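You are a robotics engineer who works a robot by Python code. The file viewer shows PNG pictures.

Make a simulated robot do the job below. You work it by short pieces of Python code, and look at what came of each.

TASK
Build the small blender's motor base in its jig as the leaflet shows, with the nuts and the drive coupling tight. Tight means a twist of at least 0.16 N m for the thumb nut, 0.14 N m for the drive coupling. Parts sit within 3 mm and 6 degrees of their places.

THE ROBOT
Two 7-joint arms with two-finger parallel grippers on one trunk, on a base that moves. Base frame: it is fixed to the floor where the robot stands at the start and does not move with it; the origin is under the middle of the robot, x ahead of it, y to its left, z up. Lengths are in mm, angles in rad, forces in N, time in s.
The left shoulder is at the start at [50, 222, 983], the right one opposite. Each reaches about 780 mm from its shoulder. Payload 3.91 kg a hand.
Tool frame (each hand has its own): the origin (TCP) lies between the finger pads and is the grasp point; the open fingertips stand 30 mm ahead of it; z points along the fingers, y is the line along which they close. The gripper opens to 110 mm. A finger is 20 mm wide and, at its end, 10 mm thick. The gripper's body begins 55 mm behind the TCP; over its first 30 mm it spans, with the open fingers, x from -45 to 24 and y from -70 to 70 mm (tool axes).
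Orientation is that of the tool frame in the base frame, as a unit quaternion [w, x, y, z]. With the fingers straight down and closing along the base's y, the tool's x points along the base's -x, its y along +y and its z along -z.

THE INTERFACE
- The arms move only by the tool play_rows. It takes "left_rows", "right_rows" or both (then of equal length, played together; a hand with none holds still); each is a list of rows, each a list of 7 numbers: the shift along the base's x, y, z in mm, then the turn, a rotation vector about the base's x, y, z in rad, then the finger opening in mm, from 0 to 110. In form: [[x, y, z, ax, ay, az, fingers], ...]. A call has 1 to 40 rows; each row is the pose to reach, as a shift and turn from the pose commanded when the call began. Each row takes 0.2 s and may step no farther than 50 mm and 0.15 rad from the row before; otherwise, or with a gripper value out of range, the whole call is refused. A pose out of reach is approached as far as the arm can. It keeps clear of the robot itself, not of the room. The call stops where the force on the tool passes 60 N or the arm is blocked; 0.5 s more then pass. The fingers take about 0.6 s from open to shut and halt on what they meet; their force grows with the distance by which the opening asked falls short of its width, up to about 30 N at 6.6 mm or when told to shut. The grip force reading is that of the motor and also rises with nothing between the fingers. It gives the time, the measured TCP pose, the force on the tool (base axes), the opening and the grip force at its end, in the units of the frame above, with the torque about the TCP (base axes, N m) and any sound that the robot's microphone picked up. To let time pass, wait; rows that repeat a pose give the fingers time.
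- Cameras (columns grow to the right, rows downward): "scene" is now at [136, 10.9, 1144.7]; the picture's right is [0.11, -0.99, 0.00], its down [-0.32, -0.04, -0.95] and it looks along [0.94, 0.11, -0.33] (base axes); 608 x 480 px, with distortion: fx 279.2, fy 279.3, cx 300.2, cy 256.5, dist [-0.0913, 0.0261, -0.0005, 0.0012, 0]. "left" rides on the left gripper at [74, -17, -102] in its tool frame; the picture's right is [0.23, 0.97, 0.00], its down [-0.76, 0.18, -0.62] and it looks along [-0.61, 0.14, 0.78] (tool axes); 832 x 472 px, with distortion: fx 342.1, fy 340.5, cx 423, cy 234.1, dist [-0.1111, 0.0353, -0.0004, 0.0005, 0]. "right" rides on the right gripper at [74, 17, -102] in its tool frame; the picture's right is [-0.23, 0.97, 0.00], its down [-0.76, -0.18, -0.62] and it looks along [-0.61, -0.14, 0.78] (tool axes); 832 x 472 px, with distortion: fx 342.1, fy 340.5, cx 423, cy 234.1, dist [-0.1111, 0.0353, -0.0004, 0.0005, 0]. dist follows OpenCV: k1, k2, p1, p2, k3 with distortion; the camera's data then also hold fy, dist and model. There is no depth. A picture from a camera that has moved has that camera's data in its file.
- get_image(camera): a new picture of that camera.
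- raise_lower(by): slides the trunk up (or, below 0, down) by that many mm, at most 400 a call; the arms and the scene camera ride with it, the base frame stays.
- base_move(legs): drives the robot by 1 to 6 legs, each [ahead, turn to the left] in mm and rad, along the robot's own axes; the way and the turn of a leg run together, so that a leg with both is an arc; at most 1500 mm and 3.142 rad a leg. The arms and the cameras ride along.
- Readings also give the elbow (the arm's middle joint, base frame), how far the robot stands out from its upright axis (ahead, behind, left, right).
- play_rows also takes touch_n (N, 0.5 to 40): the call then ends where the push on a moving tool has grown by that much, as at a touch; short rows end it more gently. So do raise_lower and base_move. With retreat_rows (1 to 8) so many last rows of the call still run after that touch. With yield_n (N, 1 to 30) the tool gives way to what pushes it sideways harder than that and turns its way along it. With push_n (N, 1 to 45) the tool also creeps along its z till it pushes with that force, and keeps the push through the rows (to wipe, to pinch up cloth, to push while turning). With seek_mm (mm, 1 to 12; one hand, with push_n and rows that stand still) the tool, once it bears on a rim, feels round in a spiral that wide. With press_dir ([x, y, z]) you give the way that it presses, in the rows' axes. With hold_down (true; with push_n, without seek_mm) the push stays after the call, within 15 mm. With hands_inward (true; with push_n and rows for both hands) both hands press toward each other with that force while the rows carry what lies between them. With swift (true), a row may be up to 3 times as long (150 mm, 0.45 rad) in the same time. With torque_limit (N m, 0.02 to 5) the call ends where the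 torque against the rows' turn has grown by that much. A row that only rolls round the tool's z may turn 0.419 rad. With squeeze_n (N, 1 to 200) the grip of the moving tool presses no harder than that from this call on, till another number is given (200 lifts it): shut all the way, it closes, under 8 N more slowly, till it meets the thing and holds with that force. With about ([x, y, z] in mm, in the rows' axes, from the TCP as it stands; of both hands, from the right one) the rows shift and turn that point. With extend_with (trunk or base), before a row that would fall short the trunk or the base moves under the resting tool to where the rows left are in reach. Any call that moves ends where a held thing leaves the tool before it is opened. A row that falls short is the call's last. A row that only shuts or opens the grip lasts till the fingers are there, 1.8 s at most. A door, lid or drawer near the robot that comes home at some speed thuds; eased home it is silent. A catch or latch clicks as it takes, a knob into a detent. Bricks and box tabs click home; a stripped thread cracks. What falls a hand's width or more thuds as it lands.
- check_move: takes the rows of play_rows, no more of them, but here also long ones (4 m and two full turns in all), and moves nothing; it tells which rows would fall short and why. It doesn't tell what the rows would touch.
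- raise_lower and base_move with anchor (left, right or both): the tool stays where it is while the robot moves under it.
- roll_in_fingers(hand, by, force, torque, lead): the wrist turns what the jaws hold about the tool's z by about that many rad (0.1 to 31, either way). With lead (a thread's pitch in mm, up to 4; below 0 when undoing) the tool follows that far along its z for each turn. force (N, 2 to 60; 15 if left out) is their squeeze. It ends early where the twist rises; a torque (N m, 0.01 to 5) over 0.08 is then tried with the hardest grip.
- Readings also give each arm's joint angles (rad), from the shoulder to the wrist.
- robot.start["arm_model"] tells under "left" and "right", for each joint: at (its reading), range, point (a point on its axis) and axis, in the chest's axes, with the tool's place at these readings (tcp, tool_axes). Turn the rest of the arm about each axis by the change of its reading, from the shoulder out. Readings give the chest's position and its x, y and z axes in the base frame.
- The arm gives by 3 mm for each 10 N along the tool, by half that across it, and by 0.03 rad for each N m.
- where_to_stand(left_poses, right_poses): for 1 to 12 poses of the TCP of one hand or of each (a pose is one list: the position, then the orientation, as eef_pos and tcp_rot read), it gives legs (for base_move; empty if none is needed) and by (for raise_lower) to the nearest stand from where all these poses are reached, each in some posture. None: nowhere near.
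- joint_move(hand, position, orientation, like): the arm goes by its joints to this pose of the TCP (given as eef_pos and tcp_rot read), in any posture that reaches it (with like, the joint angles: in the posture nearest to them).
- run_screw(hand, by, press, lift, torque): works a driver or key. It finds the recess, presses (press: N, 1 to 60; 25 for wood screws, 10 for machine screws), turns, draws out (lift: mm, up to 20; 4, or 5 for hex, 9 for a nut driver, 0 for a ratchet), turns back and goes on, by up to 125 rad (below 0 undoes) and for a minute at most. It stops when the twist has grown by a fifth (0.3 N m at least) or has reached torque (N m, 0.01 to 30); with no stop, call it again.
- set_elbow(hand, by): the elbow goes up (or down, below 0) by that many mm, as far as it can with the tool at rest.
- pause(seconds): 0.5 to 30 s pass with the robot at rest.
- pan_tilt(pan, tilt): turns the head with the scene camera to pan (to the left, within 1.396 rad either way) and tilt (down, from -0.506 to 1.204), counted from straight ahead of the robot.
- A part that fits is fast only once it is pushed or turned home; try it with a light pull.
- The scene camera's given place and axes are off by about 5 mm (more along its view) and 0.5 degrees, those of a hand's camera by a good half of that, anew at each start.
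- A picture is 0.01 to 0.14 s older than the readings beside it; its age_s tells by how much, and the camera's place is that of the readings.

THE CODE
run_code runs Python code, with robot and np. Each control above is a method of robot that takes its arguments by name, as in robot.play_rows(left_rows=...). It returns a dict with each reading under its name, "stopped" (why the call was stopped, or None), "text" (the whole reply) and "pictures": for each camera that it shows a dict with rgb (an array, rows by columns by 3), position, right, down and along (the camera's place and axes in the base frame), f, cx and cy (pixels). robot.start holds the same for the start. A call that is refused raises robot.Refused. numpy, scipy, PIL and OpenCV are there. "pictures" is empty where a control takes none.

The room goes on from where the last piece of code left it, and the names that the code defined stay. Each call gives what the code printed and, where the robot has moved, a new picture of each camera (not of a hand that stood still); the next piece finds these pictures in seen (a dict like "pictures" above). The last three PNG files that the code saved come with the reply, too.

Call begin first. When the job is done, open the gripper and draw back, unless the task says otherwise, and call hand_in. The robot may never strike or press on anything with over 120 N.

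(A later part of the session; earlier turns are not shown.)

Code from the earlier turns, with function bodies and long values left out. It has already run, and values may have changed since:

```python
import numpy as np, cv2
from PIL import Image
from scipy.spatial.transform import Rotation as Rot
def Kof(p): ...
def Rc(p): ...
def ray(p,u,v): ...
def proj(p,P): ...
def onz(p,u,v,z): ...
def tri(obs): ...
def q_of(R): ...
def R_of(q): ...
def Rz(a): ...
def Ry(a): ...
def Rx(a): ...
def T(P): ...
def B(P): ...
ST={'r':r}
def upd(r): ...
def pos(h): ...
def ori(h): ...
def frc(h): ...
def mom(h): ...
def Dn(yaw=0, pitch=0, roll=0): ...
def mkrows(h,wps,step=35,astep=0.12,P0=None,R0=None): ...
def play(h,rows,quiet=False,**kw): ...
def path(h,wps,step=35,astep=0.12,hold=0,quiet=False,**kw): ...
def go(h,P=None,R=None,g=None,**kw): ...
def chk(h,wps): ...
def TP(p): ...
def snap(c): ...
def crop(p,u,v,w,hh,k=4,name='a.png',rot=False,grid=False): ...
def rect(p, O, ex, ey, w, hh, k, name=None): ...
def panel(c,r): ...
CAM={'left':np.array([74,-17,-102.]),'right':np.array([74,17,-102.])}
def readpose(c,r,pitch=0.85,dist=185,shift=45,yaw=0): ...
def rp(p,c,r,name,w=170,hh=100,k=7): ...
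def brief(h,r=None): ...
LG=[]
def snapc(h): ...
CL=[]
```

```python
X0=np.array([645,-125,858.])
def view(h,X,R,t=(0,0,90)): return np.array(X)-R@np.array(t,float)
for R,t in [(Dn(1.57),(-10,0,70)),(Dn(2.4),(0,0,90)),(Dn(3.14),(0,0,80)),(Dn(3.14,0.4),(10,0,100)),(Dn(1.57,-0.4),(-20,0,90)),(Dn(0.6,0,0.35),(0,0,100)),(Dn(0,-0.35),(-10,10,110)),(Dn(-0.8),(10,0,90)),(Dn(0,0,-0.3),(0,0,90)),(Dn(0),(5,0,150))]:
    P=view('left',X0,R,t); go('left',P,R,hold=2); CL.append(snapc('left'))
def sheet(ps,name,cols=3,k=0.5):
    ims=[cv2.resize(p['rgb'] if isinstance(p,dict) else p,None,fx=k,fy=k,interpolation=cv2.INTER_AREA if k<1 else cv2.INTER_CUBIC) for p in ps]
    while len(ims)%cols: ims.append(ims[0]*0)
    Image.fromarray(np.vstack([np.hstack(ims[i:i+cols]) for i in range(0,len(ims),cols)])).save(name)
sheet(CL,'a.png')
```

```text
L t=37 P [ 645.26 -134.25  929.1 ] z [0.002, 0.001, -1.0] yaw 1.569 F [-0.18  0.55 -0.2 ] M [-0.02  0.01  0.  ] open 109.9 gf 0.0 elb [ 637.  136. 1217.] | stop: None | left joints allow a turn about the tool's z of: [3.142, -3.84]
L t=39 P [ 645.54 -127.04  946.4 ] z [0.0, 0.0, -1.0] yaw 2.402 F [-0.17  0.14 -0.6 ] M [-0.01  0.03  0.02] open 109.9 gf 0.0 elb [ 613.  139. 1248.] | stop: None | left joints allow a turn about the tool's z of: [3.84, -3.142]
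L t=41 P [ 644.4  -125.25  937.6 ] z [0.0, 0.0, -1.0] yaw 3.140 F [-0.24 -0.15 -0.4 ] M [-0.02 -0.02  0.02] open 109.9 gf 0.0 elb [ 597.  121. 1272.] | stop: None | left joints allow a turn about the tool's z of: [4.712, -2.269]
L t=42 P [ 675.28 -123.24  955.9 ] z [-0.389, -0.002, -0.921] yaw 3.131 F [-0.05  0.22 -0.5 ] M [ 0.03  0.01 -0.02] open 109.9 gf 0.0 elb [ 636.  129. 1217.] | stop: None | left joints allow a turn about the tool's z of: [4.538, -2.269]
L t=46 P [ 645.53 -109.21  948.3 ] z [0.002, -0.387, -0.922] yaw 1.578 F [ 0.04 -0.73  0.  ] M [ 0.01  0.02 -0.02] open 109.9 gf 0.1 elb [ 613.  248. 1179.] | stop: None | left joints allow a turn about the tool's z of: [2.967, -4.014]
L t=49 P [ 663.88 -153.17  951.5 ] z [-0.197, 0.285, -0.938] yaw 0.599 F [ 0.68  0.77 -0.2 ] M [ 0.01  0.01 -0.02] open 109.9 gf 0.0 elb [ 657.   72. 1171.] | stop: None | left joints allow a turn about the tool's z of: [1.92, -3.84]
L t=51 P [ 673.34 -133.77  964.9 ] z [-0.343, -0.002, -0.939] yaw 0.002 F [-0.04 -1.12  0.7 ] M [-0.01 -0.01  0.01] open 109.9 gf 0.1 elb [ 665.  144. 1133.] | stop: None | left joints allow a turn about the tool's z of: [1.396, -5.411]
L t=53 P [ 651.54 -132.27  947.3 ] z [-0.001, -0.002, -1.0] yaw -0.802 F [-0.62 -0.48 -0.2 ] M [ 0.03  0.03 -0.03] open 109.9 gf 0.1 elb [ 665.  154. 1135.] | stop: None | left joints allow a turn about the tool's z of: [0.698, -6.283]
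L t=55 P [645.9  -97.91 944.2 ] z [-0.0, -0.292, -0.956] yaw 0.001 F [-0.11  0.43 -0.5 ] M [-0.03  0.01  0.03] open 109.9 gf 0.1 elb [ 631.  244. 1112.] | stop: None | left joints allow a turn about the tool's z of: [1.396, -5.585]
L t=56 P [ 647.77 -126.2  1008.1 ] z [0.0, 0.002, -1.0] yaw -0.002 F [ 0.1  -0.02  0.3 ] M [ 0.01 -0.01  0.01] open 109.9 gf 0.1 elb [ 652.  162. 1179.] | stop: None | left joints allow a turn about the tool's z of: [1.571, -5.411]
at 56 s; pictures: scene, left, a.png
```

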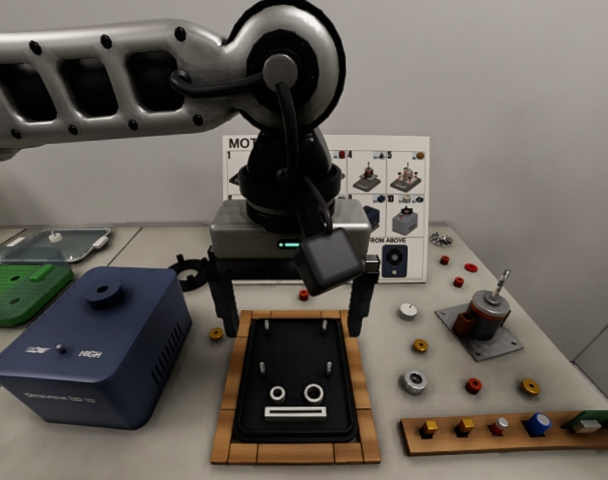

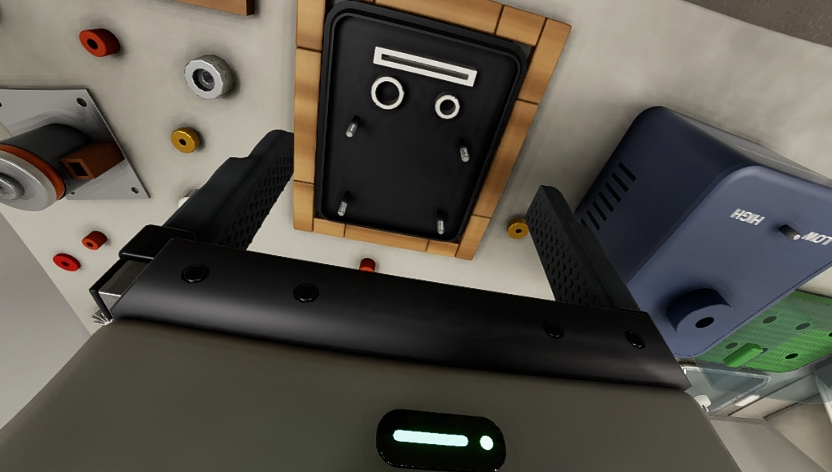

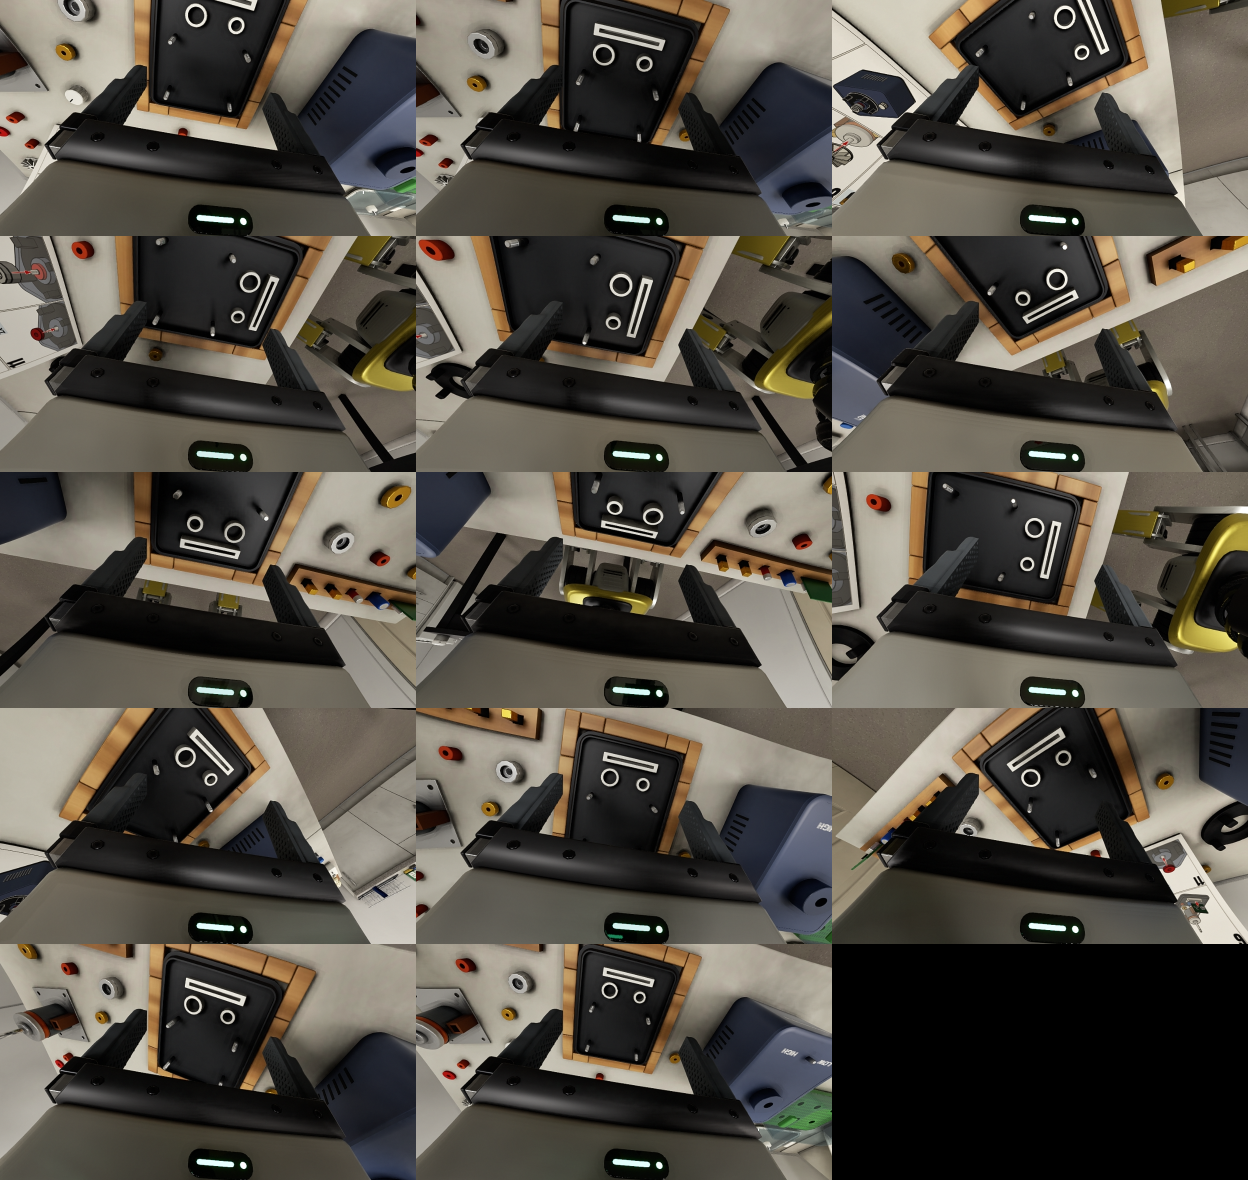

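```python
path('left',[([650,-100,1100],Dn(0)),([620,150,1130],Dn(0))])
CR=[]
path('right',[([650,-300,1080],Dn(0))])
for R,t in [(Dn(0),(5,0,150)),(Dn(0),(-30,0,100)),(Dn(0),(0,0,70)),(Dn(0,0,0.3),(0,0,90)),(Dn(0.6),(10,0,90)),(Dn(0,-0.35),(-10,-10,110)),(Dn(-0.6,0,-0.35),(0,0,100)),(Dn(-1.57),(-10,0,70)),(Dn(-1.57),(-10,40,90)),(Dn(-1.57,-0.4),(-20,0,90)),(Dn(-2.4),(0,0,90)),(Dn(-3.14),(0,0,80)),(Dn(-3.14,0.4),(10,0,100))]:
    P=view('right',X0,R,t); go('right',P,R,hold=2); CR.append(snapc('right'))
sheet(CR,'a.png')
```

```text
L t=59 P [ 620.86  152.59 1129.6 ] z [-0.0, -0.004, -1.0] yaw 0.000 F [0.09 0.39 0.4 ] M [-0.01 -0.01 -0.01] open 109.9 gf 0.0 elb [ 471.  355. 1182.] | stop: None | left joints allow a turn about the tool's z of: [0.698, -5.236]
R t=61 P [ 650.33 -304.46 1080.3 ] z [-0.003, -0.008, -1.0] yaw -0.006 F [-0.18  0.55  0.4 ] M [ 0.    0.   -0.01] open 109.9 gf 0.1 elb [ 503. -552. 1253.] | stop: None | right joints allow a turn about the tool's z of: [5.236, -1.047]
R t=63 P [ 650.19 -124.08 1007.1 ] z [0.0, 0.0, -1.0] yaw -0.002 F [-0.09 -0.39 -0.1 ] M [ 0.    0.01 -0.03] open 109.9 gf 0.0 elb [ 588. -393. 1280.] | stop: None | right joints allow a turn about the tool's z of: [3.142, -1.396]
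R t=64 P [ 614.68 -127.1   957.1 ] z [0.0, 0.0, -1.0] yaw 0.000 F [-0.01  0.41  0.7 ] M [ 0.05 -0.04 -0.01] open 109.9 gf 0.0 elb [ 591. -383. 1276.] | stop: None | right joints allow a turn about the tool's z of: [2.967, -1.571]
R t=65 P [ 645.41 -122.09  928.2 ] z [0.0, 0.0, -1.0] yaw 0.000 F [-0.2   0.04 -0.1 ] M [ 0.01 -0.    0.02] open 109.9 gf 0.0 elb [ 608. -376. 1256.] | stop: None | right joints allow a turn about the tool's z of: [2.967, -1.571]
R t=66 P [ 645.37 -150.67  943.  ] z [0.004, 0.296, -0.955] yaw 0.004 F [-0.36 -0.23  0.3 ] M [-0.02  0.03  0.  ] open 109.9 gf 0.0 elb [ 593. -469. 1238.] | stop: None | right joints allow a turn about the tool's z of: [5.585, -1.396]
R t=68 P [ 652.4  -118.33  949.8 ] z [-0.002, -0.002, -1.0] yaw 0.601 F [ 0.03 -0.31 -1.1 ] M [0.   0.02 0.04] open 109.9 gf 0.1 elb [ 621. -387. 1239.] | stop: None | right joints allow a turn about the tool's z of: [3.665, -0.873]
R t=69 P [ 673.42 -117.8   964.7 ] z [-0.34, 0.004, -0.94] yaw -0.001 F [-0.41 -0.01 -0.1 ] M [ 0.02 -0.01  0.02] open 109.9 gf 0.1 elb [ 634. -377. 1221.] | stop: None | right joints allow a turn about the tool's z of: [5.411, -1.222]
R t=72 P [665.48 -94.2  952.4 ] z [-0.197, -0.283, -0.938] yaw -0.606 F [-0.83  0.39 -0.2 ] M [ 0.02 -0.01  0.03] open 109.9 gf 0.1 elb [ 602. -281. 1253.] | stop: None | right joints allow a turn about the tool's z of: [1.396, -1.92]
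R t=74 P [ 644.7  -117.94  926.9 ] z [-0.005, -0.004, -1.0] yaw -1.568 F [ 0.21 -1.79  0.5 ] M [ 0.02 -0.    0.  ] open 109.9 gf 0.0 elb [ 547. -308. 1315.] | stop: None | right joints allow a turn about the tool's z of: [1.047, -3.142]
R t=75 P [ 604.32 -114.75  948.7 ] z [0.007, -0.002, -1.0] yaw -1.568 F [ 0.64 -0.35  0.4 ] M [-0.   -0.01 -0.02] open 109.9 gf 0.1 elb [ 526. -314. 1329.] | stop: None | right joints allow a turn about the tool's z of: [1.047, -3.142]
R t=76 P [ 644.49 -142.27  947.8 ] z [-0.001, 0.396, -0.918] yaw -1.569 F [ 0.04  0.2  -0.8 ] M [-0.01  0.    0.03] open 109.9 gf 0.0 elb [ 559. -433. 1294.] | stop: None | right joints allow a turn about the tool's z of: [4.189, -2.967]
R t=78 P [ 645.47 -124.56  950.4 ] z [-0.002, -0.007, -1.0] yaw -2.401 F [ 0.17 -0.14  0.2 ] M [ 0.03  0.02 -0.01] open 109.9 gf 0.0 elb [ 538. -326. 1318.] | stop: None | right joints allow a turn about the tool's z of: [1.396, -3.84]
R t=80 P [ 645.96 -122.83  937.4 ] z [0.009, 0.005, -1.0] yaw -3.141 F [ 0.35 -0.28 -0.2 ] M [-0.01  0.    0.01] open 109.9 gf 0.0 elb [ 536. -312. 1319.] | stop: None | right joints allow a turn about the tool's z of: [1.222, -4.712]
R t=81 P [ 675.42 -126.75  953.1 ] z [-0.392, 0.003, -0.92] yaw -3.140 F [0.83 0.94 0.  ] M [0.   0.   0.01] open 109.9 gf 0.0 elb [ 610. -349. 1254.] | stop: None | right joints allow a turn about the tool's z of: [2.269, -4.363]
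at 81 s; pictures: scene, right, left, a.png
```

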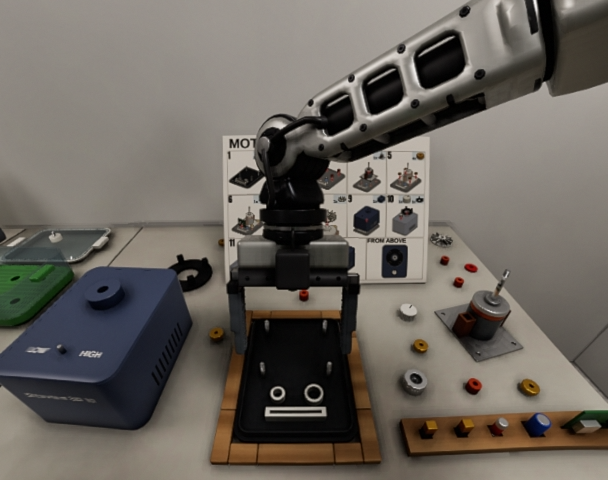

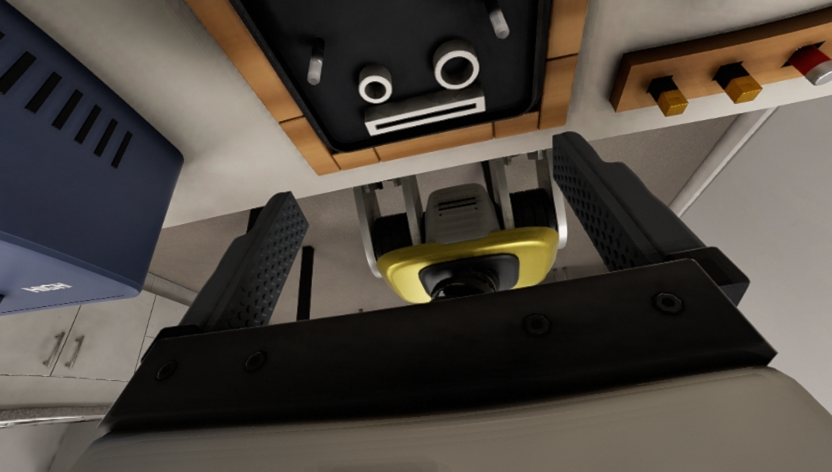

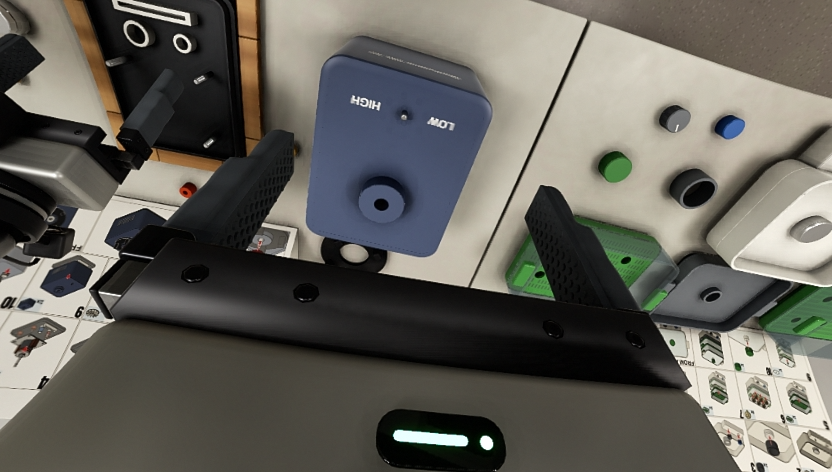

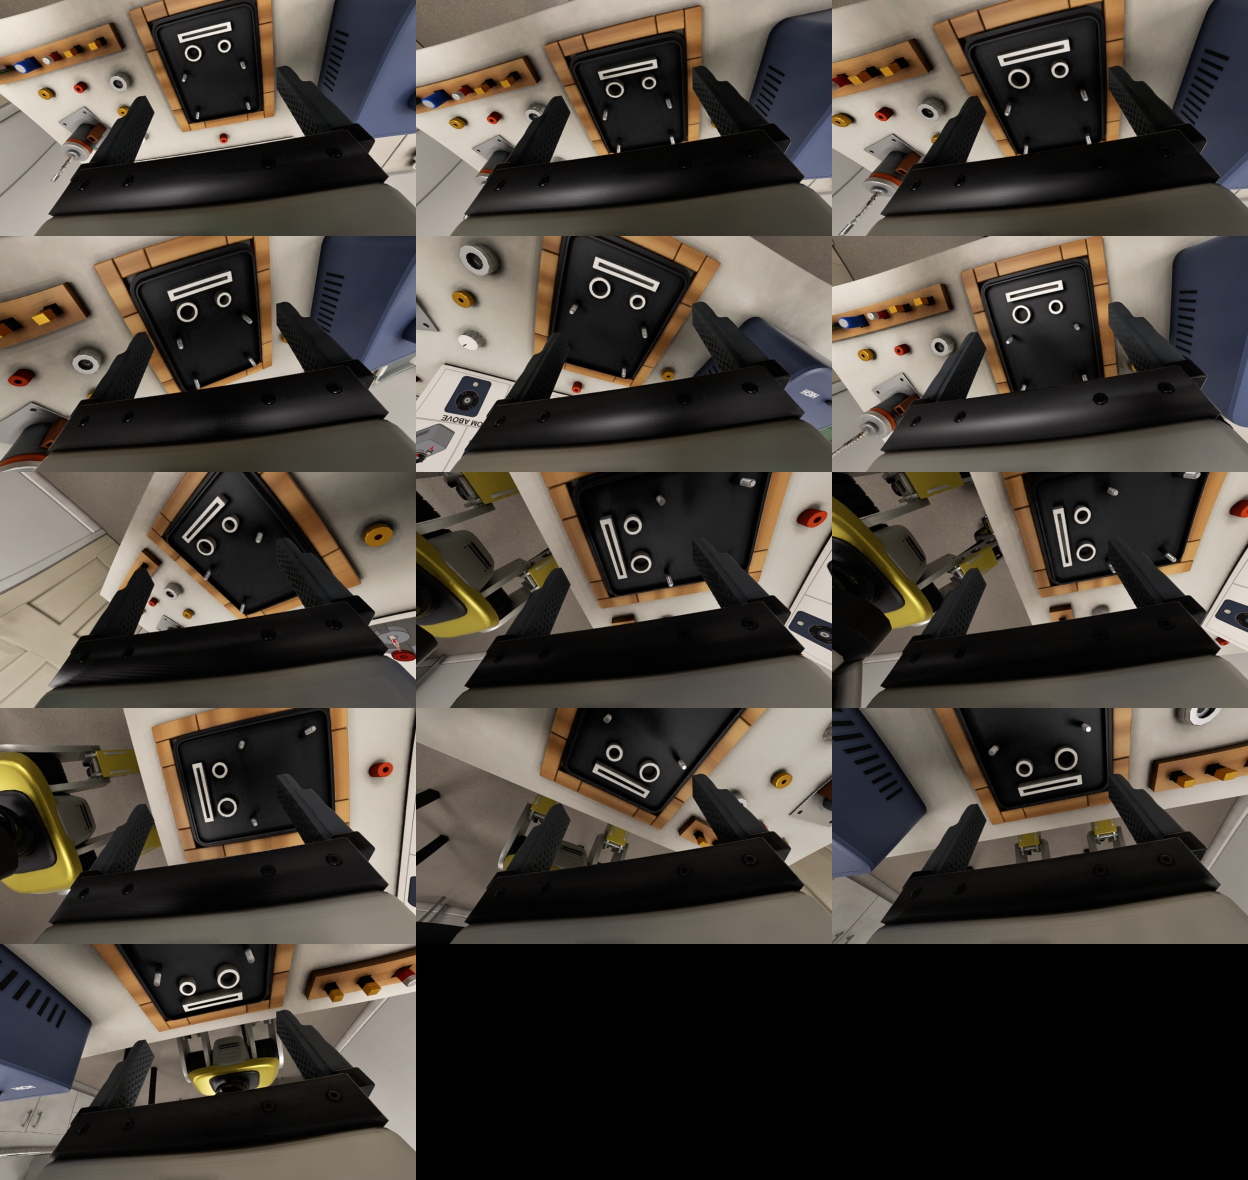

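```python
big,e=tri([(CL[1],376,109.5),(CL[3],500,92)]);print(big,e)
sm,e=tri([(CL[1],457,127.5),(CL[3],475,161)]);print(sm,e)
def top(p,c,z,w,k,name=None,hh=None):
    # top view: up = +x, left = +y
    hh=hh or w
    return rect(p,[c[0]+hh/2,c[1]+w/2,z],[0,-1,0],[-1,0,0],w,hh,k,name)
def untop(c,z,w,k,u,v,hh=None):
    hh=hh or w
    return np.array([c[0]+hh/2-(v+.5)/k,c[1]+w/2-(u+.5)/k,z])
c0=(big+sm)/2
sheet([top(p,c0-[10,0,0],c0[2],90,3,hh=60) for p in CL+CR],'a.png',cols=5,k=1)
```

```text
[ 656.51 -152.37  839.26] [[1.8, 1.4], [1.4, -1.6]]
[ 656.74 -103.96  838.68] [[1.8, 1.5], [1.2, -1.6]]
at 81 s; pictures: a.png
```

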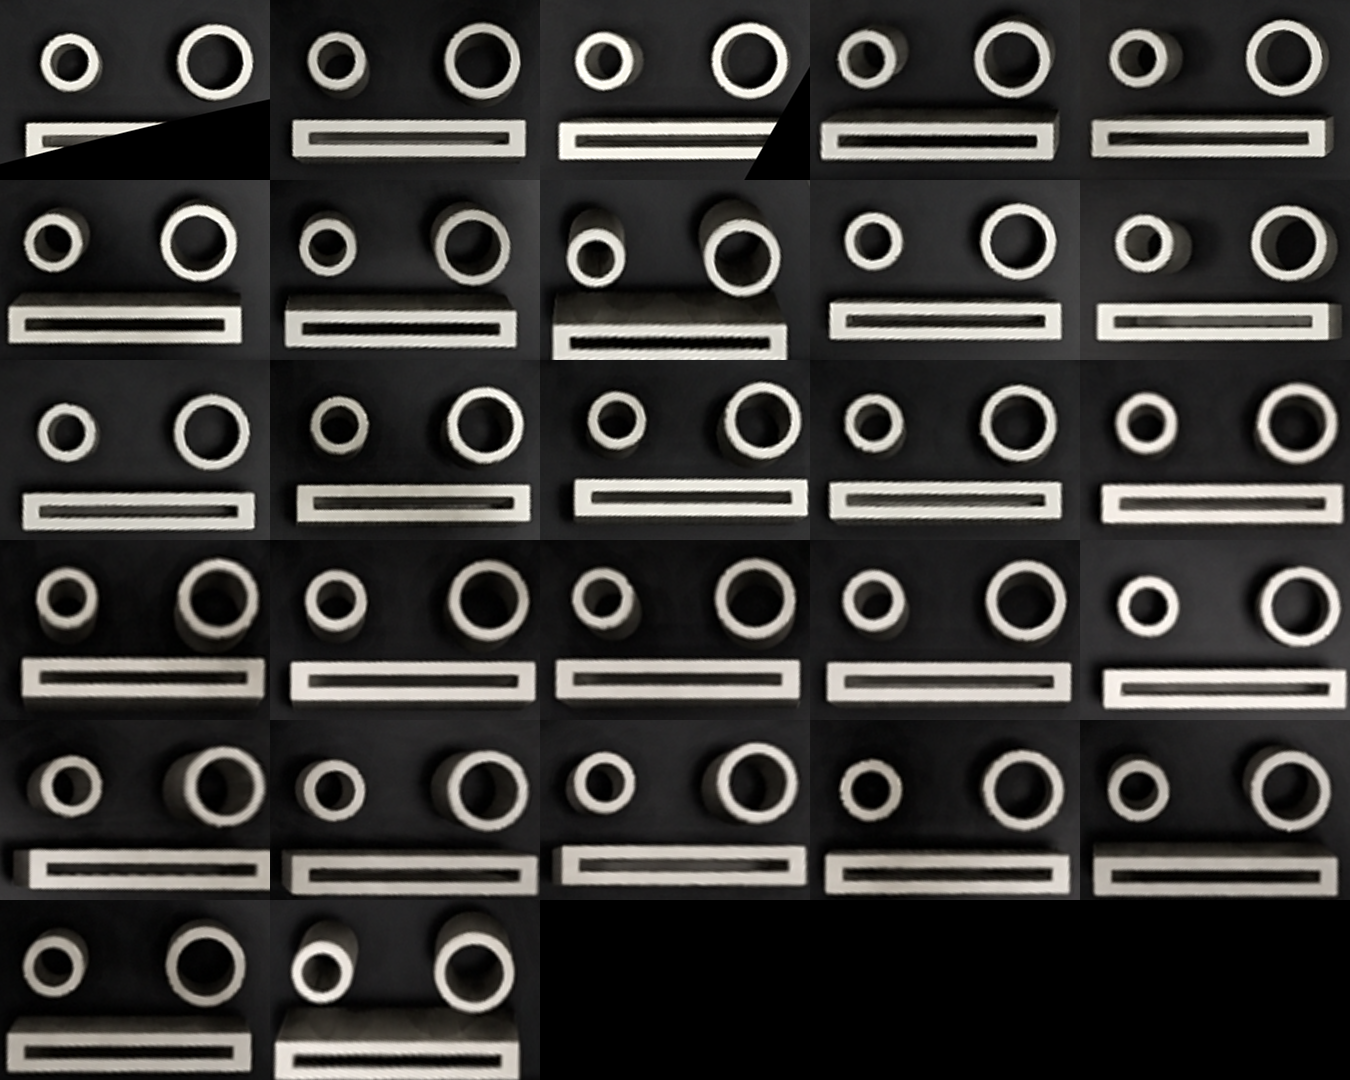

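```python
from scipy.optimize import least_squares
def feats(p,z=845):
    c=c0-[10,0,0];k=8;w=110;hh=80
    im=top(p,c,z,w,k,hh=hh); g=im.astype(float).mean(2)
    valid=cv2.erode((im.sum(2)>0).astype(np.uint8),np.ones((9,9),np.uint8))
    hi=np.percentile(g,95); m=(g>0.58*hi).astype(np.uint8)
    cs,hier=cv2.findContours(m,cv2.RETR_CCOMP,cv2.CHAIN_APPROX_NONE); out={}
    for cn,hr in zip(cs,hier[0]):
        if hr[3]!=-1 or len(cn)<100: continue
        pts=cn[:,0]
        if (valid[pts[:,1],pts[:,0]]==0).any() or pts.min()<2 or pts[:,0].max()>w*k-3 or pts[:,1].max()>hh*k-3: continue
        (cx,cy),(a,b),an=cv2.minAreaRect(cn); a,b=max(a,b)/k,min(a,b)/k
        if b/a>0.85 and 15<a<30:
            e=cv2.fitEllipse(cn); out['big' if a>22 else 'sm']=proj(p,untop(c,z,w,k,*e[0],hh=hh))
        elif 68<a<88 and 9<b<15:
            vx,vy,x0,y0=cv2.fitLine(cn,cv2.DIST_L2,0,.01,.01).ravel()
            d=np.array([vx,vy])*np.sign(vx); n=np.array([-d[1],d[0]]); s=(pts-[x0,y0])@d; t=(pts-[x0,y0])@n
            mid=np.abs(t)<3.5*k
            for nm,sel in(('sL',s<0),('sR',s>0)):
                se=s[mid&sel].mean(); near=(np.abs(s-se)>3*k)&(np.abs(s-se)<15*k)
                te=(t[near&(t>0)].mean()+t[near&(t<0)].mean())/2
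                out[nm]=proj(p,untop(c,z,w,k,*(np.array([x0,y0])+se*d+te*n),hh=hh))
    return out
FE=[feats(p) for p in CL+CR]; print([len(f) for f in FE])
def corr(p,x):
    q=dict(p); R=Rc(p); q['position']=p['position']+R@x[:3]; R2=R@Rot.from_rotvec(x[3:6]/1000).as_matrix()
    q['right'],q['down'],q['along']=R2.T; return q
names=['big','sm','sL','sR']
def solve(ps,fe,extra=False):
    def res(x):
        r=[]
        for p,f in zip(ps,fe):
            q=corr(p,x[:6])
            if extra: q['f']*=1+x[18]/1000;q['fy']*=1+x[18]/1000
            for i,n in enumerate(names):
                if n in f: r+=list(proj(q,x[6+3*i:9+3*i])-f[n])
        return np.array(r+list(x[:3]/10)+list(x[3:6]/20))
    x0=np.r_[np.zeros(6),big,sm,[630,-90,840],[630,-165,840],[0]*extra]
    s=least_squares(res,x0,loss='soft_l1',f_scale=0.5); 
    J=s.jac; sd=np.sqrt(np.diag(np.linalg.inv(J.T@J)))*np.sqrt(np.mean(s.fun**2))
    print('mount',s.x[:6],'sd',sd[:6],'rms',np.sqrt(np.mean(s.fun[:-6]**2)),s.x[18:]); print(s.x[6:18].reshape(4,3)); return s
sL=solve(CL,FE[:len(CL)]); sR=solve(CR,FE[len(CL):])
_=solve(CL,FE[:len(CL)],True); _=solve(CR,FE[len(CL):],True)
```

```text
[0, 3, 1, 3, 4, 4, 4, 4, 4, 4, 4, 4, 4, 4, 4, 4, 4, 4, 4, 4, 4, 4, 4, 4, 4, 4, 4]
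mount [  5.63   3.26  -6.56  -2.43 -13.63  -7.49] sd [1.82 1.36 1.72 6.02 8.21 6.77] rms 0.9650458614479875 []
[[ 654.89 -152.51  845.03]
 [ 654.83 -103.67  845.21]
 [ 628.46  -89.55  847.53]
 [ 628.47 -166.4   847.22]]
mount [ 0.95 -0.2   5.97  6.13  3.91 -0.97] sd [0.71 0.64 1.12 3.16 3.65 3.12] rms 0.5600019144933752 []
[[ 654.83 -152.49  844.01]
 [ 654.75 -104.21  843.97]
 [ 628.51  -90.27  846.23]
 [ 628.61 -166.48  846.21]]
mount [  5.67   2.91  -5.52  -4.1  -13.83  -7.65] sd [ 1.83  2.58  6.61 11.95  8.34  6.84] rms 0.9650707269049543 [-5.26]
[[ 654.88 -152.5   845.04]
 [ 654.82 -103.68  845.22]
 [ 628.45  -89.55  847.55]
 [ 628.48 -166.4   847.23]]
mount [ 1.01  0.91  2.92 11.51  3.53 -0.76] sd [0.72 1.28 3.16 6.14 3.67 3.13] rms 0.5575652825960257 [16.84]
[[ 654.81 -152.47  844.01]
 [ 654.76 -104.22  843.95]
 [ 628.51  -90.25  846.19]
 [ 628.61 -166.46  846.15]]
at 81 s; pictures: none, as the robot has not moved
```

```python
for ps,fe,s_ in((CL,FE[:len(CL)],sL),(CR,FE[len(CL):],sR)):
    for j,(p,f) in enumerate(zip(ps,fe)):
        q=corr(p,s_.x[:6]); print(j,p['age_s'],[ (n,np.round(proj(q,s_.x[6+3*i:9+3*i])-f[n],1).tolist()) for i,n in enumerate(names) if n in f])
for i in range(4):
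    p=snap('right'); print(p['position'],np.round(p['along'],4).tolist(),p['age_s'])
for i in range(3):
    r=upd(robot.pause(seconds=0.5)); print(r['right_eef_pos'],r['right_tcp_rot'])
```

```text
0 0.026 []
1 0.027 [('sm', [-0.6, -0.5]), ('sL', [-0.8, -0.4]), ('sR', [-0.6, -0.6])]
2 0.029 [('sm', [-0.8, 1.2])]
3 0.031 [('sm', [0.2, -0.4]), ('sL', [0.2, -0.2]), ('sR', [0.1, -0.7])]
4 0.033 [('big', [0.2, 0.0]), ('sm', [0.3, -0.1]), ('sL', [-0.0, 0.2]), ('sR', [-0.3, 0.7])]
5 0.035 [('big', [1.1, -0.2]), ('sm', [1.2, -0.1]), ('sL', [1.0, -0.3]), ('sR', [0.7, -0.0])]
6 0.037 [('big', [-1.1, 0.4]), ('sm', [-1.5, 0.5]), ('sL', [-1.4, 0.4]), ('sR', [-1.0, 0.6])]
7 0.039 [('big', [0.3, -0.0]), ('sm', [-0.1, 0.1]), ('sL', [0.2, -0.0]), ('sR', [0.4, -0.0])]
8 0.043 [('big', [-0.5, -2.2]), ('sm', [-0.6, -1.7]), ('sL', [-0.7, -1.5]), ('sR', [-0.4, -1.9])]
9 0.046 [('big', [1.5, 1.1]), ('sm', [1.8, 1.2]), ('sL', [1.8, 1.4]), ('sR', [1.8, 1.6])]
10 0.049 [('big', [-0.6, 1.3]), ('sm', [-0.3, 1.7]), ('sL', [-0.1, 1.8]), ('sR', [-0.3, 1.4])]
11 0.018 [('big', [0.1, -1.4]), ('sm', [0.1, -1.4]), ('sL', [0.0, -1.0]), ('sR', [0.5, -1.7])]
12 0.021 [('big', [2.0, 0.1]), ('sm', [1.9, 0.4]), ('sL', [1.8, 0.6]), ('sR', [2.2, 0.1])]
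13 0.022 [('big', [-0.8, -0.2]), ('sm', [-0.4, -0.0]), ('sL', [-0.5, -0.1]), ('sR', [-0.9, -0.3])]
0 0.023 [('big', [-0.1, -0.1]), ('sm', [-0.1, -0.1]), ('sL', [-0.2, -0.0]), ('sR', [-0.0, -0.3])]
1 0.041 [('big', [0.2, 0.6]), ('sm', [0.4, 0.5]), ('sL', [0.6, 0.4]), ('sR', [0.1, 0.8])]
2 0.026 [('big', [-0.2, 0.3]), ('sm', [-0.0, 0.2]), ('sL', [-0.1, -0.1]), ('sR', [-0.4, -0.1])]
3 0.027 [('big', [0.1, -1.5]), ('sm', [-0.1, -1.6]), ('sL', [0.0, -1.7]), ('sR', [0.2, -2.0])]
4 0.029 [('big', [-0.3, 0.5]), ('sm', [-0.5, 0.5]), ('sL', [-0.7, 0.6]), ('sR', [-0.3, 0.6])]
5 0.048 [('big', [0.8, 0.6]), ('sm', [0.7, 0.5]), ('sL', [0.5, 0.6]), ('sR', [0.8, 0.5])]
6 0.034 [('big', [-0.5, -0.4]), ('sm', [-0.6, -0.5]), ('sL', [-0.9, -0.4]), ('sR', [-0.5, -0.1])]
7 0.037 [('big', [0.2, 0.0]), ('sm', [0.3, 0.0]), ('sL', [0.4, -0.2]), ('sR', [0.3, -0.0])]
8 0.021 [('big', [-0.8, 0.1]), ('sm', [-0.9, 0.3]), ('sL', [-0.6, 0.3]), ('sR', [-0.5, 0.0])]
9 0.039 [('big', [-0.1, -0.5]), ('sm', [-0.1, -0.1]), ('sL', [0.2, -0.0]), ('sR', [0.1, -0.7])]
10 0.025 [('big', [-0.5, -0.5]), ('sm', [-0.5, -0.6]), ('sL', [-0.3, -0.3]), ('sR', [-0.3, -0.3])]
11 0.028 [('big', [0.4, 0.7]), ('sm', [0.1, 0.5]), ('sL', [0.2, 0.7]), ('sR', [0.4, 0.7])]
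12 0.029 [('big', [0.9, -0.6]), ('sm', [0.6, -0.5]), ('sL', [0.7, -0.3]), ('sR', [1.1, -0.3])]
[ 783.56 -143.56 1018.4 ] [-0.8647, 0.1435, -0.4814] 0.029
[ 783.56 -143.56 1018.4 ] [-0.8647, 0.1435, -0.4814] 0.029
[ 783.56 -143.56 1018.4 ] [-0.8647, 0.1435, -0.4814] 0.029
[ 783.56 -143.56 1018.4 ] [-0.8647, 0.1435, -0.4814] 0.029
[687.0, 23.6, 952.7] [0.019, 0.974, 0.108, -0.198]
[687.0, 23.6, 952.7] [0.019, 0.974, 0.108, -0.198]
[687.0, 23.7, 952.7] [0.019, 0.974, 0.108, -0.198]
at 83 s; pictures: scene
```

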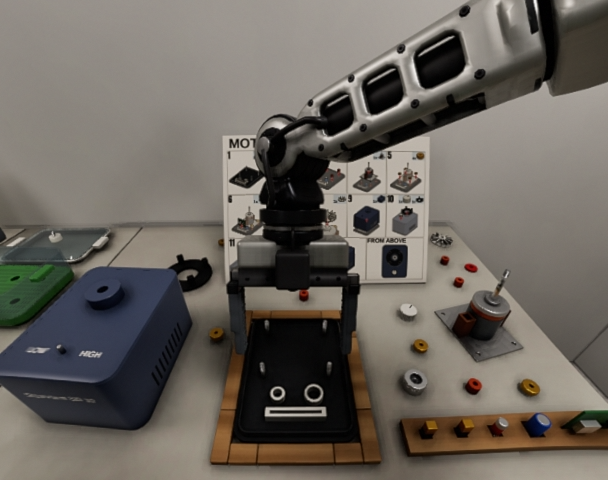

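```python
go('right',view('right',X0,Dn(-1.57),(0,0,80)),Dn(-1.57)); go('right',view('right',X0,Dn(0),(0,0,70)),Dn(0),hold=2)
Pf=sR.x[6:18].reshape(4,3); cum=np.zeros(3); P00=pos('right')
for d in [(0,0,0),(5,0,0),(-5,0,0),(0,5,0),(0,-5,0),(0,0,5),(0,0,-5),(0.5,0,0),(0.5,0,0),(-1,0,0),(0,0,0),(30,0,0),(-30,0,0),(0,0,0),(0,30,0),(0,-30,0),(0,0,0)]:
    cum+=d; r=play('right',[[*B(d),0,0,0,110]]*2,quiet=True)
    p=snapc('right'); f=feats(p); q=corr(p,sR.x[:6])
    e=np.mean([onz(q,*f[n],Pf[i,2])-Pf[i] for i,n in enumerate(names) if n in f],0)
    rv=Rot.from_matrix(ori('right')@Dn(0).T).as_rotvec()*1000
    print(cum,'read-cmd',pos('right')-P00-cum,'rot',rv.round(),'target seen off',e[:2],'chest',T(r['chest position']))
```

```text
R t=86 P [ 642.71 -124.56  939.8 ] z [0.004, -0.005, -1.0] yaw -1.564 F [-0.86  0.29 -0.3 ] M [-0.02 -0.02  0.02] open 109.9 gf 0.0 elb [ 609. -381. 1254.] | stop: None | right joints allow a turn about the tool's z of: [3.316, -3.142]
R t=89 P [ 644.27 -123.99  927.  ] z [-0.002, 0.002, -1.0] yaw -0.002 F [ 0.1  -0.02  0.1 ] M [ 0.02  0.02 -0.01] open 109.9 gf 0.1 elb [ 640. -404. 1197.] | stop: None | right joints allow a turn about the tool's z of: [4.887, -1.571]
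[0. 0. 0.] read-cmd [0.12 0.08 0.2 ] rot [ 2. -0. -6.] target seen off [ 1.27 -0.41] chest [ 327.18 -128.8  1070.2 ]
[5. 0. 0.] read-cmd [ 1.24 -0.06 -1.5 ] rot [ 2.  2. -6.] target seen off [-0.89 -0.55] chest [ 327.27 -128.83 1070.2 ]
[0. 0. 0.] read-cmd [ 0.72 -0.47  0.8 ] rot [ 2. -0. -6.] target seen off [0.96 0.81] chest [ 327.18 -128.8  1070.2 ]
[0. 5. 0.] read-cmd [-0.11 -1.39  0.9 ] rot [ 2. -0. -6.] target seen off [ 0.35 -1.58] chest [ 327.22 -128.61 1070.2 ]
[0. 0. 0.] read-cmd [ 1.75 -0.9   0.3 ] rot [ 2. -0. -6.] target seen off [ 0.83 -0.16] chest [ 327.18 -128.8  1070.2 ]
[0. 0. 5.] read-cmd [-0.08 -0.8   0.  ] rot [ 2. -0. -6.] target seen off [0.7  0.87] chest [ 327.18 -128.8  1070.2 ]
[0. 0. 0.] read-cmd [ 1.2  -0.58  0.6 ] rot [ 2.  2. -6.] target seen off [1.25 0.35] chest [ 327.2  -128.71 1070.2 ]
[0.5 0.  0. ] read-cmd [ 0.62  0.88 -0.9 ] rot [ 2. -0. -4.] target seen off [ 0.33 -1.06] chest [ 327.18 -128.8  1070.2 ]
[1. 0. 0.] read-cmd [ 0.22  0.86 -0.9 ] rot [ 2. -0. -6.] target seen off [ 0.25 -1.  ] chest [ 327.18 -128.8  1070.2 ]
[0. 0. 0.] read-cmd [ 1.29  0.74 -0.9 ] rot [ 2. -0. -6.] target seen off [ 0.26 -0.98] chest [ 327.18 -128.8  1070.2 ]
[0. 0. 0.] read-cmd [ 1.29  0.74 -0.9 ] rot [ 2. -0. -6.] target seen off [ 0.26 -0.99] chest [ 327.18 -128.8  1070.2 ]
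[30.  0.  0.] read-cmd [ 1.04  0.44 -0.4 ] rot [ 2.  2. -6.] target seen off [-0.01 -0.06] chest [ 326.98 -128.76 1070.2 ]
[0. 0. 0.] read-cmd [ 1.41 -0.11 -1.7 ] rot [ 2. -2. -6.] target seen off [ 0.59 -0.14] chest [ 327.37 -128.85 1070.1 ]
[0. 0. 0.] read-cmd [ 1.31 -0.09 -1.7 ] rot [ 2. -0. -6.] target seen off [ 0.48 -0.15] chest [ 327.18 -128.8  1070.1 ]
[ 0. 30.  0.] read-cmd [-0.65  0.07 -1.2 ] rot [ 2. -0. -6.] target seen off [ 1.   -0.38] chest [ 327.19 -129.22 1070.1 ]
[0. 0. 0.] read-cmd [-0.22  2.2  -0.6 ] rot [ 4. -0. -6.] target seen off [-1.3 -0.1] chest [ 327.24 -128.51 1070.1 ]
[0. 0. 0.] read-cmd [-0.15  2.08 -0.5 ] rot [ 2. -0. -6.] target seen off [-1.32 -0.03] chest [ 327.18 -128.8  1070.1 ]
at 99 s; pictures: scene, right
```

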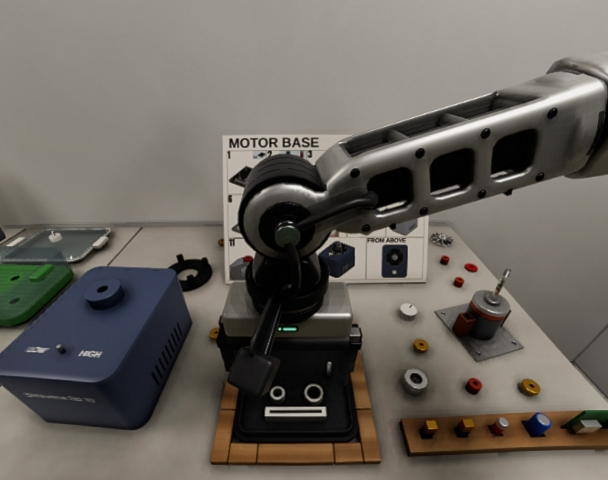

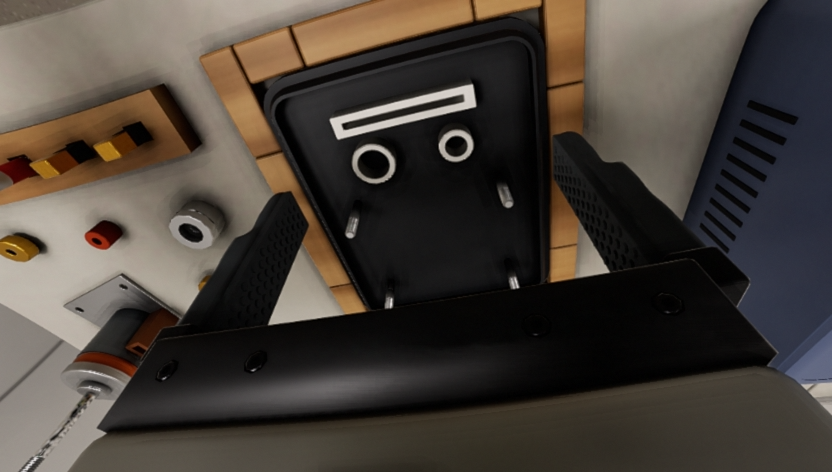

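```python
def pnp(p,mx,Pf,f=None):
    f=f or feats(p); q=corr(p,mx)
    def res(d):
        qq=dict(q);qq['position']=q['position']+d
        return np.concatenate([proj(qq,Pf[i])-f[n] for i,n in enumerate(names) if n in f])
    return least_squares(res,np.zeros(3)).x
def exp(ds,nrow=2):
    global cum
    for d in ds:
        cum+=d; r=play('right',[[*B(d),0,0,0,110]]*nrow,quiet=True)
        p=snapc('right'); dd=pnp(p,sR.x[:6],Pf); c=p['position']-Dn(0)@CAM['right']
        print(cum,'read-cmd',pos('right')-P00-cum,'cam-cmd',c-P00-cum,'true-cmd',c+dd-P00-cum,np.round(p['along'],4).tolist(),r['right_joint angles'][:4])
exp([(5,0,0),(-5,0,0),(0,5,0),(0,-5,0),(0,0,5),(0,0,-5),(0.5,0,0),(0.5,0,0),(0.5,0,0),(0.5,0,0),(0.5,0,0),(-1,0,0),(-1.5,0,0),(0,0.5,0),(0,0.5,0),(0,-1,0),(30,0,0),(-30,0,0),(0,30,0),(0,-30,0),(0,0,20),(0,0,-20)])
```

```text
[5. 0. 0.] read-cmd [ 0.77  1.99 -0.5 ] cam-cmd [1.83 0.17 0.8 ] true-cmd [ 1.17  1.08 -0.09] [0.6045, -0.1413, -0.784] [2.021, 0.232, -1.836, 1.965]
[0. 0. 0.] read-cmd [ 1.22  0.86 -0.6 ] cam-cmd [1.73 0.29 0.6 ] true-cmd [ 1.6   0.53 -0.33] [0.6057, -0.1412, -0.7831] [2.023, 0.234, -1.834, 1.981]
[0. 5. 0.] read-cmd [ 0.78  0.77 -1.4 ] cam-cmd [1.38 1.51 0.1 ] true-cmd [ 0.36  1.03 -0.92] [0.6058, -0.1424, -0.7828] [2.035, 0.211, -1.847, 1.97]
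[0. 0. 0.] read-cmd [ 0.59 -0.13 -0.5 ] cam-cmd [ 2.49  0.94 -0.4 ] true-cmd [ 1.02  0.42 -0.82] [0.6068, -0.1405, -0.7823] [2.035, 0.229, -1.848, 1.981]
[0. 0. 5.] read-cmd [ 1.06  0.17 -0.3 ] cam-cmd [ 2.58 -0.52  0.5 ] true-cmd [ 2.15  0.79 -0.01] [0.6061, -0.142, -0.7825] [2.042, 0.232, -1.838, 1.976]
[0. 0. 0.] read-cmd [1.53 0.89 0.2 ] cam-cmd [2.54 2.05 0.1 ] true-cmd [ 2.39  0.58 -0.02] [0.6038, -0.1414, -0.7845] [2.033, 0.23, -1.847, 1.979]
[0.5 0.  0. ] read-cmd [1.03 0.89 0.3 ] cam-cmd [1.94 2.08 0.1 ] true-cmd [1.8  0.56 0.01] [0.6043, -0.1414, -0.7841] [2.033, 0.23, -1.847, 1.979]
[1. 0. 0.] read-cmd [0.63 0.87 0.4 ] cam-cmd [1.54 2.05 0.2 ] true-cmd [1.3  0.58 0.13] [0.6045, -0.1413, -0.7839] [2.033, 0.23, -1.847, 1.979]
[1.5 0.  0. ] read-cmd [-0.09 -1.03 -0.6 ] cam-cmd [0.69 0.49 0.1 ] true-cmd [ 0.57 -0.64  0.14] [0.6053, -0.1408, -0.7834] [2.033, 0.234, -1.847, 1.981]
[2. 0. 0.] read-cmd [ 0.89  0.07 -0.4 ] cam-cmd [ 0.92 -0.8   0.8 ] true-cmd [ 1.39 -0.55  0.17] [0.6057, -0.1406, -0.7831] [2.033, 0.234, -1.847, 1.976]
[2.5 0.  0. ] read-cmd [ 0.48  0.05 -0.4 ] cam-cmd [ 0.52 -0.82  0.7 ] true-cmd [ 1.08 -0.56  0.12] [0.6055, -0.1406, -0.7832] [2.032, 0.234, -1.847, 1.976]
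[1.5 0.  0. ] read-cmd [0.27 0.12 1.5 ] cam-cmd [ 1.16 -1.05  1.4 ] true-cmd [ 1.2  -0.49  1.15] [0.6053, -0.1408, -0.7835] [2.035, 0.234, -1.845, 1.979]
[0. 0. 0.] read-cmd [ 0.33 -1.71  0.4 ] cam-cmd [0.06 0.15 1.  ] true-cmd [ 0.79 -0.54  0.91] [0.6067, -0.1404, -0.7824] [2.035, 0.234, -1.843, 1.984]
[0.  0.5 0. ] read-cmd [ 0.31 -2.31  0.5 ] cam-cmd [ 0.04 -0.45  1.  ] true-cmd [ 0.79 -1.09  1.  ] [0.6068, -0.1403, -0.7823] [2.035, 0.234, -1.843, 1.984]
[0. 1. 0.] read-cmd [ 0.16  0.19 -0.7 ] cam-cmd [ 2.   -0.88  1.  ] true-cmd [ 0.76 -0.54 -0.08] [0.6065, -0.1413, -0.7825] [2.033, 0.23, -1.845, 1.983]
[0. 0. 0.] read-cmd [ 0.78 -1.1   0.2 ] cam-cmd [1.3  0.18 0.4 ] true-cmd [ 1.05 -0.53 -0.06] [0.6054, -0.141, -0.7833] [2.033, 0.234, -1.845, 1.984]
[30.  0.  0.] read-cmd [ 1.56 -1.83  0.6 ] cam-cmd [ 1.84 -2.55  0.4 ] true-cmd [ 2.31 -1.19  0.3 ] [0.6047, -0.1417, -0.7838] [2.002, 0.239, -1.854, 1.88]
[0. 0. 0.] read-cmd [ 1.69 -2.53 -0.4 ] cam-cmd [ 2.58 -1.85 -0.8 ] true-cmd [ 1.55 -1.35 -0.89] [0.6077, -0.1419, -0.7814] [2.023, 0.239, -1.838, 1.986]
[ 0. 30.  0.] read-cmd [ 0.53 -1.53 -1.3 ] cam-cmd [ 2.46 -2.62  0.1 ] true-cmd [ 1.72 -1.72 -0.88] [0.6057, -0.1427, -0.7828] [2.025, 0.138, -1.829, 1.897]
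[0. 0. 0.] read-cmd [ 1.06 -2.59 -1.1 ] cam-cmd [ 0.5 -2.  -0.6] true-cmd [ 0.67 -2.17 -0.97] [0.6056, -0.1395, -0.7834] [2.032, 0.243, -1.841, 1.991]
[ 0.  0. 20.] read-cmd [ 1.41 -1.95  0.1 ] cam-cmd [ 2.1  -1.74 -0.3 ] true-cmd [ 1.52 -1.38  0.09] [0.6068, -0.1408, -0.7823] [2.059, 0.251, -1.801, 1.972]
[0. 0. 0.] read-cmd [ 1.6 -2.  -0.4] cam-cmd [ 1.9 -1.7  0.6] true-cmd [ 1.62 -1.28 -0.1 ] [0.6055, -0.1419, -0.783] [2.04, 0.236, -1.85, 1.986]
at 112 s; pictures: scene
```

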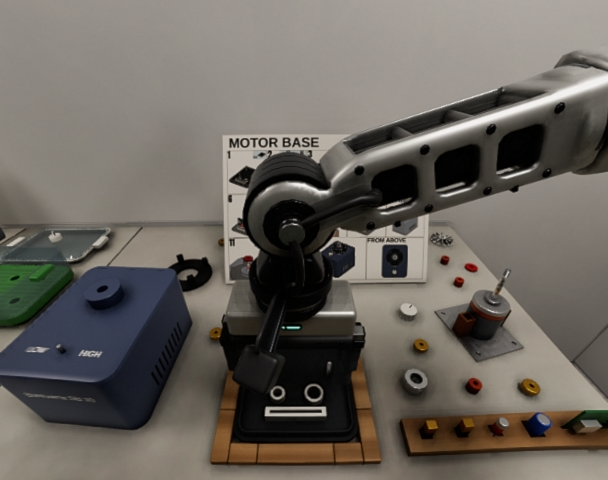

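```python
def solve2(ps,fe):
    ps=[(p,f) for p,f in zip(ps,fe) if f]; n=len(ps)
    def res(x):
        r=[]
        for j,(p,f) in enumerate(ps):
            q=corr(p,x[:6]+x[18+6*j:24+6*j]); idx=[i for i,nm in enumerate(names) if nm in f]
            r+=list(((np.atleast_2d(proj(q,x[6:18].reshape(4,3)[idx]))-np.array([f[names[i]] for i in idx]))/0.17).ravel())
        return np.r_[r,x[:6]/[3,3,5,5,5,5],(x[18:].reshape(-1,6)/[.6,.6,.6,1.2,1.2,1.2]).ravel()]
    x0=np.r_[np.zeros(6),Pf.ravel(),np.zeros(6*n)]
    s=least_squares(res,x0); J=s.jac; sd=np.sqrt(np.diag(np.linalg.inv(J.T@J)))
    print('mount',s.x[:6],'sd',sd[:6],'chi',np.sqrt(np.sum(s.fun**2)/(len(s.fun)-len(x0)))); print(s.x[6:18].reshape(4,3),sd[6:9]); print('view noise',s.x[18:].reshape(-1,6).std(0)); return s
sL2=solve2(CL,FE[:len(CL)]); sR2=solve2(CR,FE[len(CL):])
MX={'left':sL2.x[:6],'right':sR2.x[:6]}
```

```text
mount [ 2.96  2.18 -3.06 -2.13 -3.04 -1.98] sd [0.6  0.77 1.38 2.14 3.07 3.3 ] chi 0.7049645758650487
[[ 654.79 -152.03  845.47]
 [ 654.77 -104.17  845.42]
 [ 628.74  -90.26  847.55]
 [ 628.82 -165.86  847.57]] [0.23 0.27 0.95]
view noise [0.53 0.48 0.35 0.44 0.46 0.4 ]
mount [ 1.21 -0.62  4.45  1.71  2.31  0.51] sd [0.56 0.8  1.55 2.05 3.02 3.36] chi 0.5954320222030655
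[[ 654.93 -152.71  844.3 ]
 [ 654.93 -104.16  844.3 ]
 [ 628.59  -90.06  846.53]
 [ 628.54 -166.69  846.54]] [0.27 0.32 0.89]
view noise [0.26 0.34 0.41 0.26 0.29 0.32]
at 112 s; pictures: none, as the robot has not moved
```

```python
go('right',[628.7,-128.3,900],Dn(0),0,hold=2)
p_closedR=snapc('right')
r=go('right',[628.7,-128.3,872],None,0,step=1.5,touch_n=2)
r=upd(robot.pause(seconds=0.5)); brief('right'); p=snapc('right'); print(p['position']-Dn(0)@CAM['right'])
go('right',[628.7,-128.3,900],Dn(0),0)
crop(p_closedR,423,190,240,200,5,'a.png')
```

```text
R t=113 P [ 627.   -127.91  900.2 ] z [0.0, 0.004, -1.0] yaw 0.002 F [0.04 0.2  1.  ] M [ 0.03 -0.01 -0.01] open 0.2 gf 22.1 elb [ 646. -400. 1191.] | stop: None | right joints allow a turn about the tool's z of: [5.061, -1.571]
R t=117 P [ 628.93 -127.52  878.4 ] z [0.0, 0.004, -1.0] yaw 0.000 F [ 1.27 -0.28 -0.4 ] M [-0.03  0.02  0.  ] open 0.2 gf 22.5 elb [ 649. -393. 1179.] | stop: stopped in row 17 (right hand): the force on the tool changed by as much as was asked; the commanded pose now lies on the row's line, as far along as the tool got | right joints allow a turn about the tool's z of: [5.236, -1.571] ; stopped in row 17 (right hand): the force on the tool changed by as much as was asked; the commanded pose now lies on the row's line, as far along as the tool got
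R t=117 P [ 628.93 -127.52  878.4 ] z [0.0, 0.002, -1.0] yaw 0.002 F [ 0.18 -0.55  0.  ] M [-0.02  0.02 -0.05] open 0.2 gf 22.4 elb [ 649. -393. 1179.] | stop: None | 
[ 629.19 -127.83  877.8 ]
R t=118 P [ 628.17 -128.17  900.2 ] z [0.0, 0.004, -1.0] yaw 0.000 F [ 0.4 -0.5  0.1] M [ 0.01  0.04 -0.01] open 0.2 gf 21.9 elb [ 646. -399. 1188.] | stop: None | right joints allow a turn about the tool's z of: [5.061, -1.571]
at 118 s; pictures: scene, right, a.png
```

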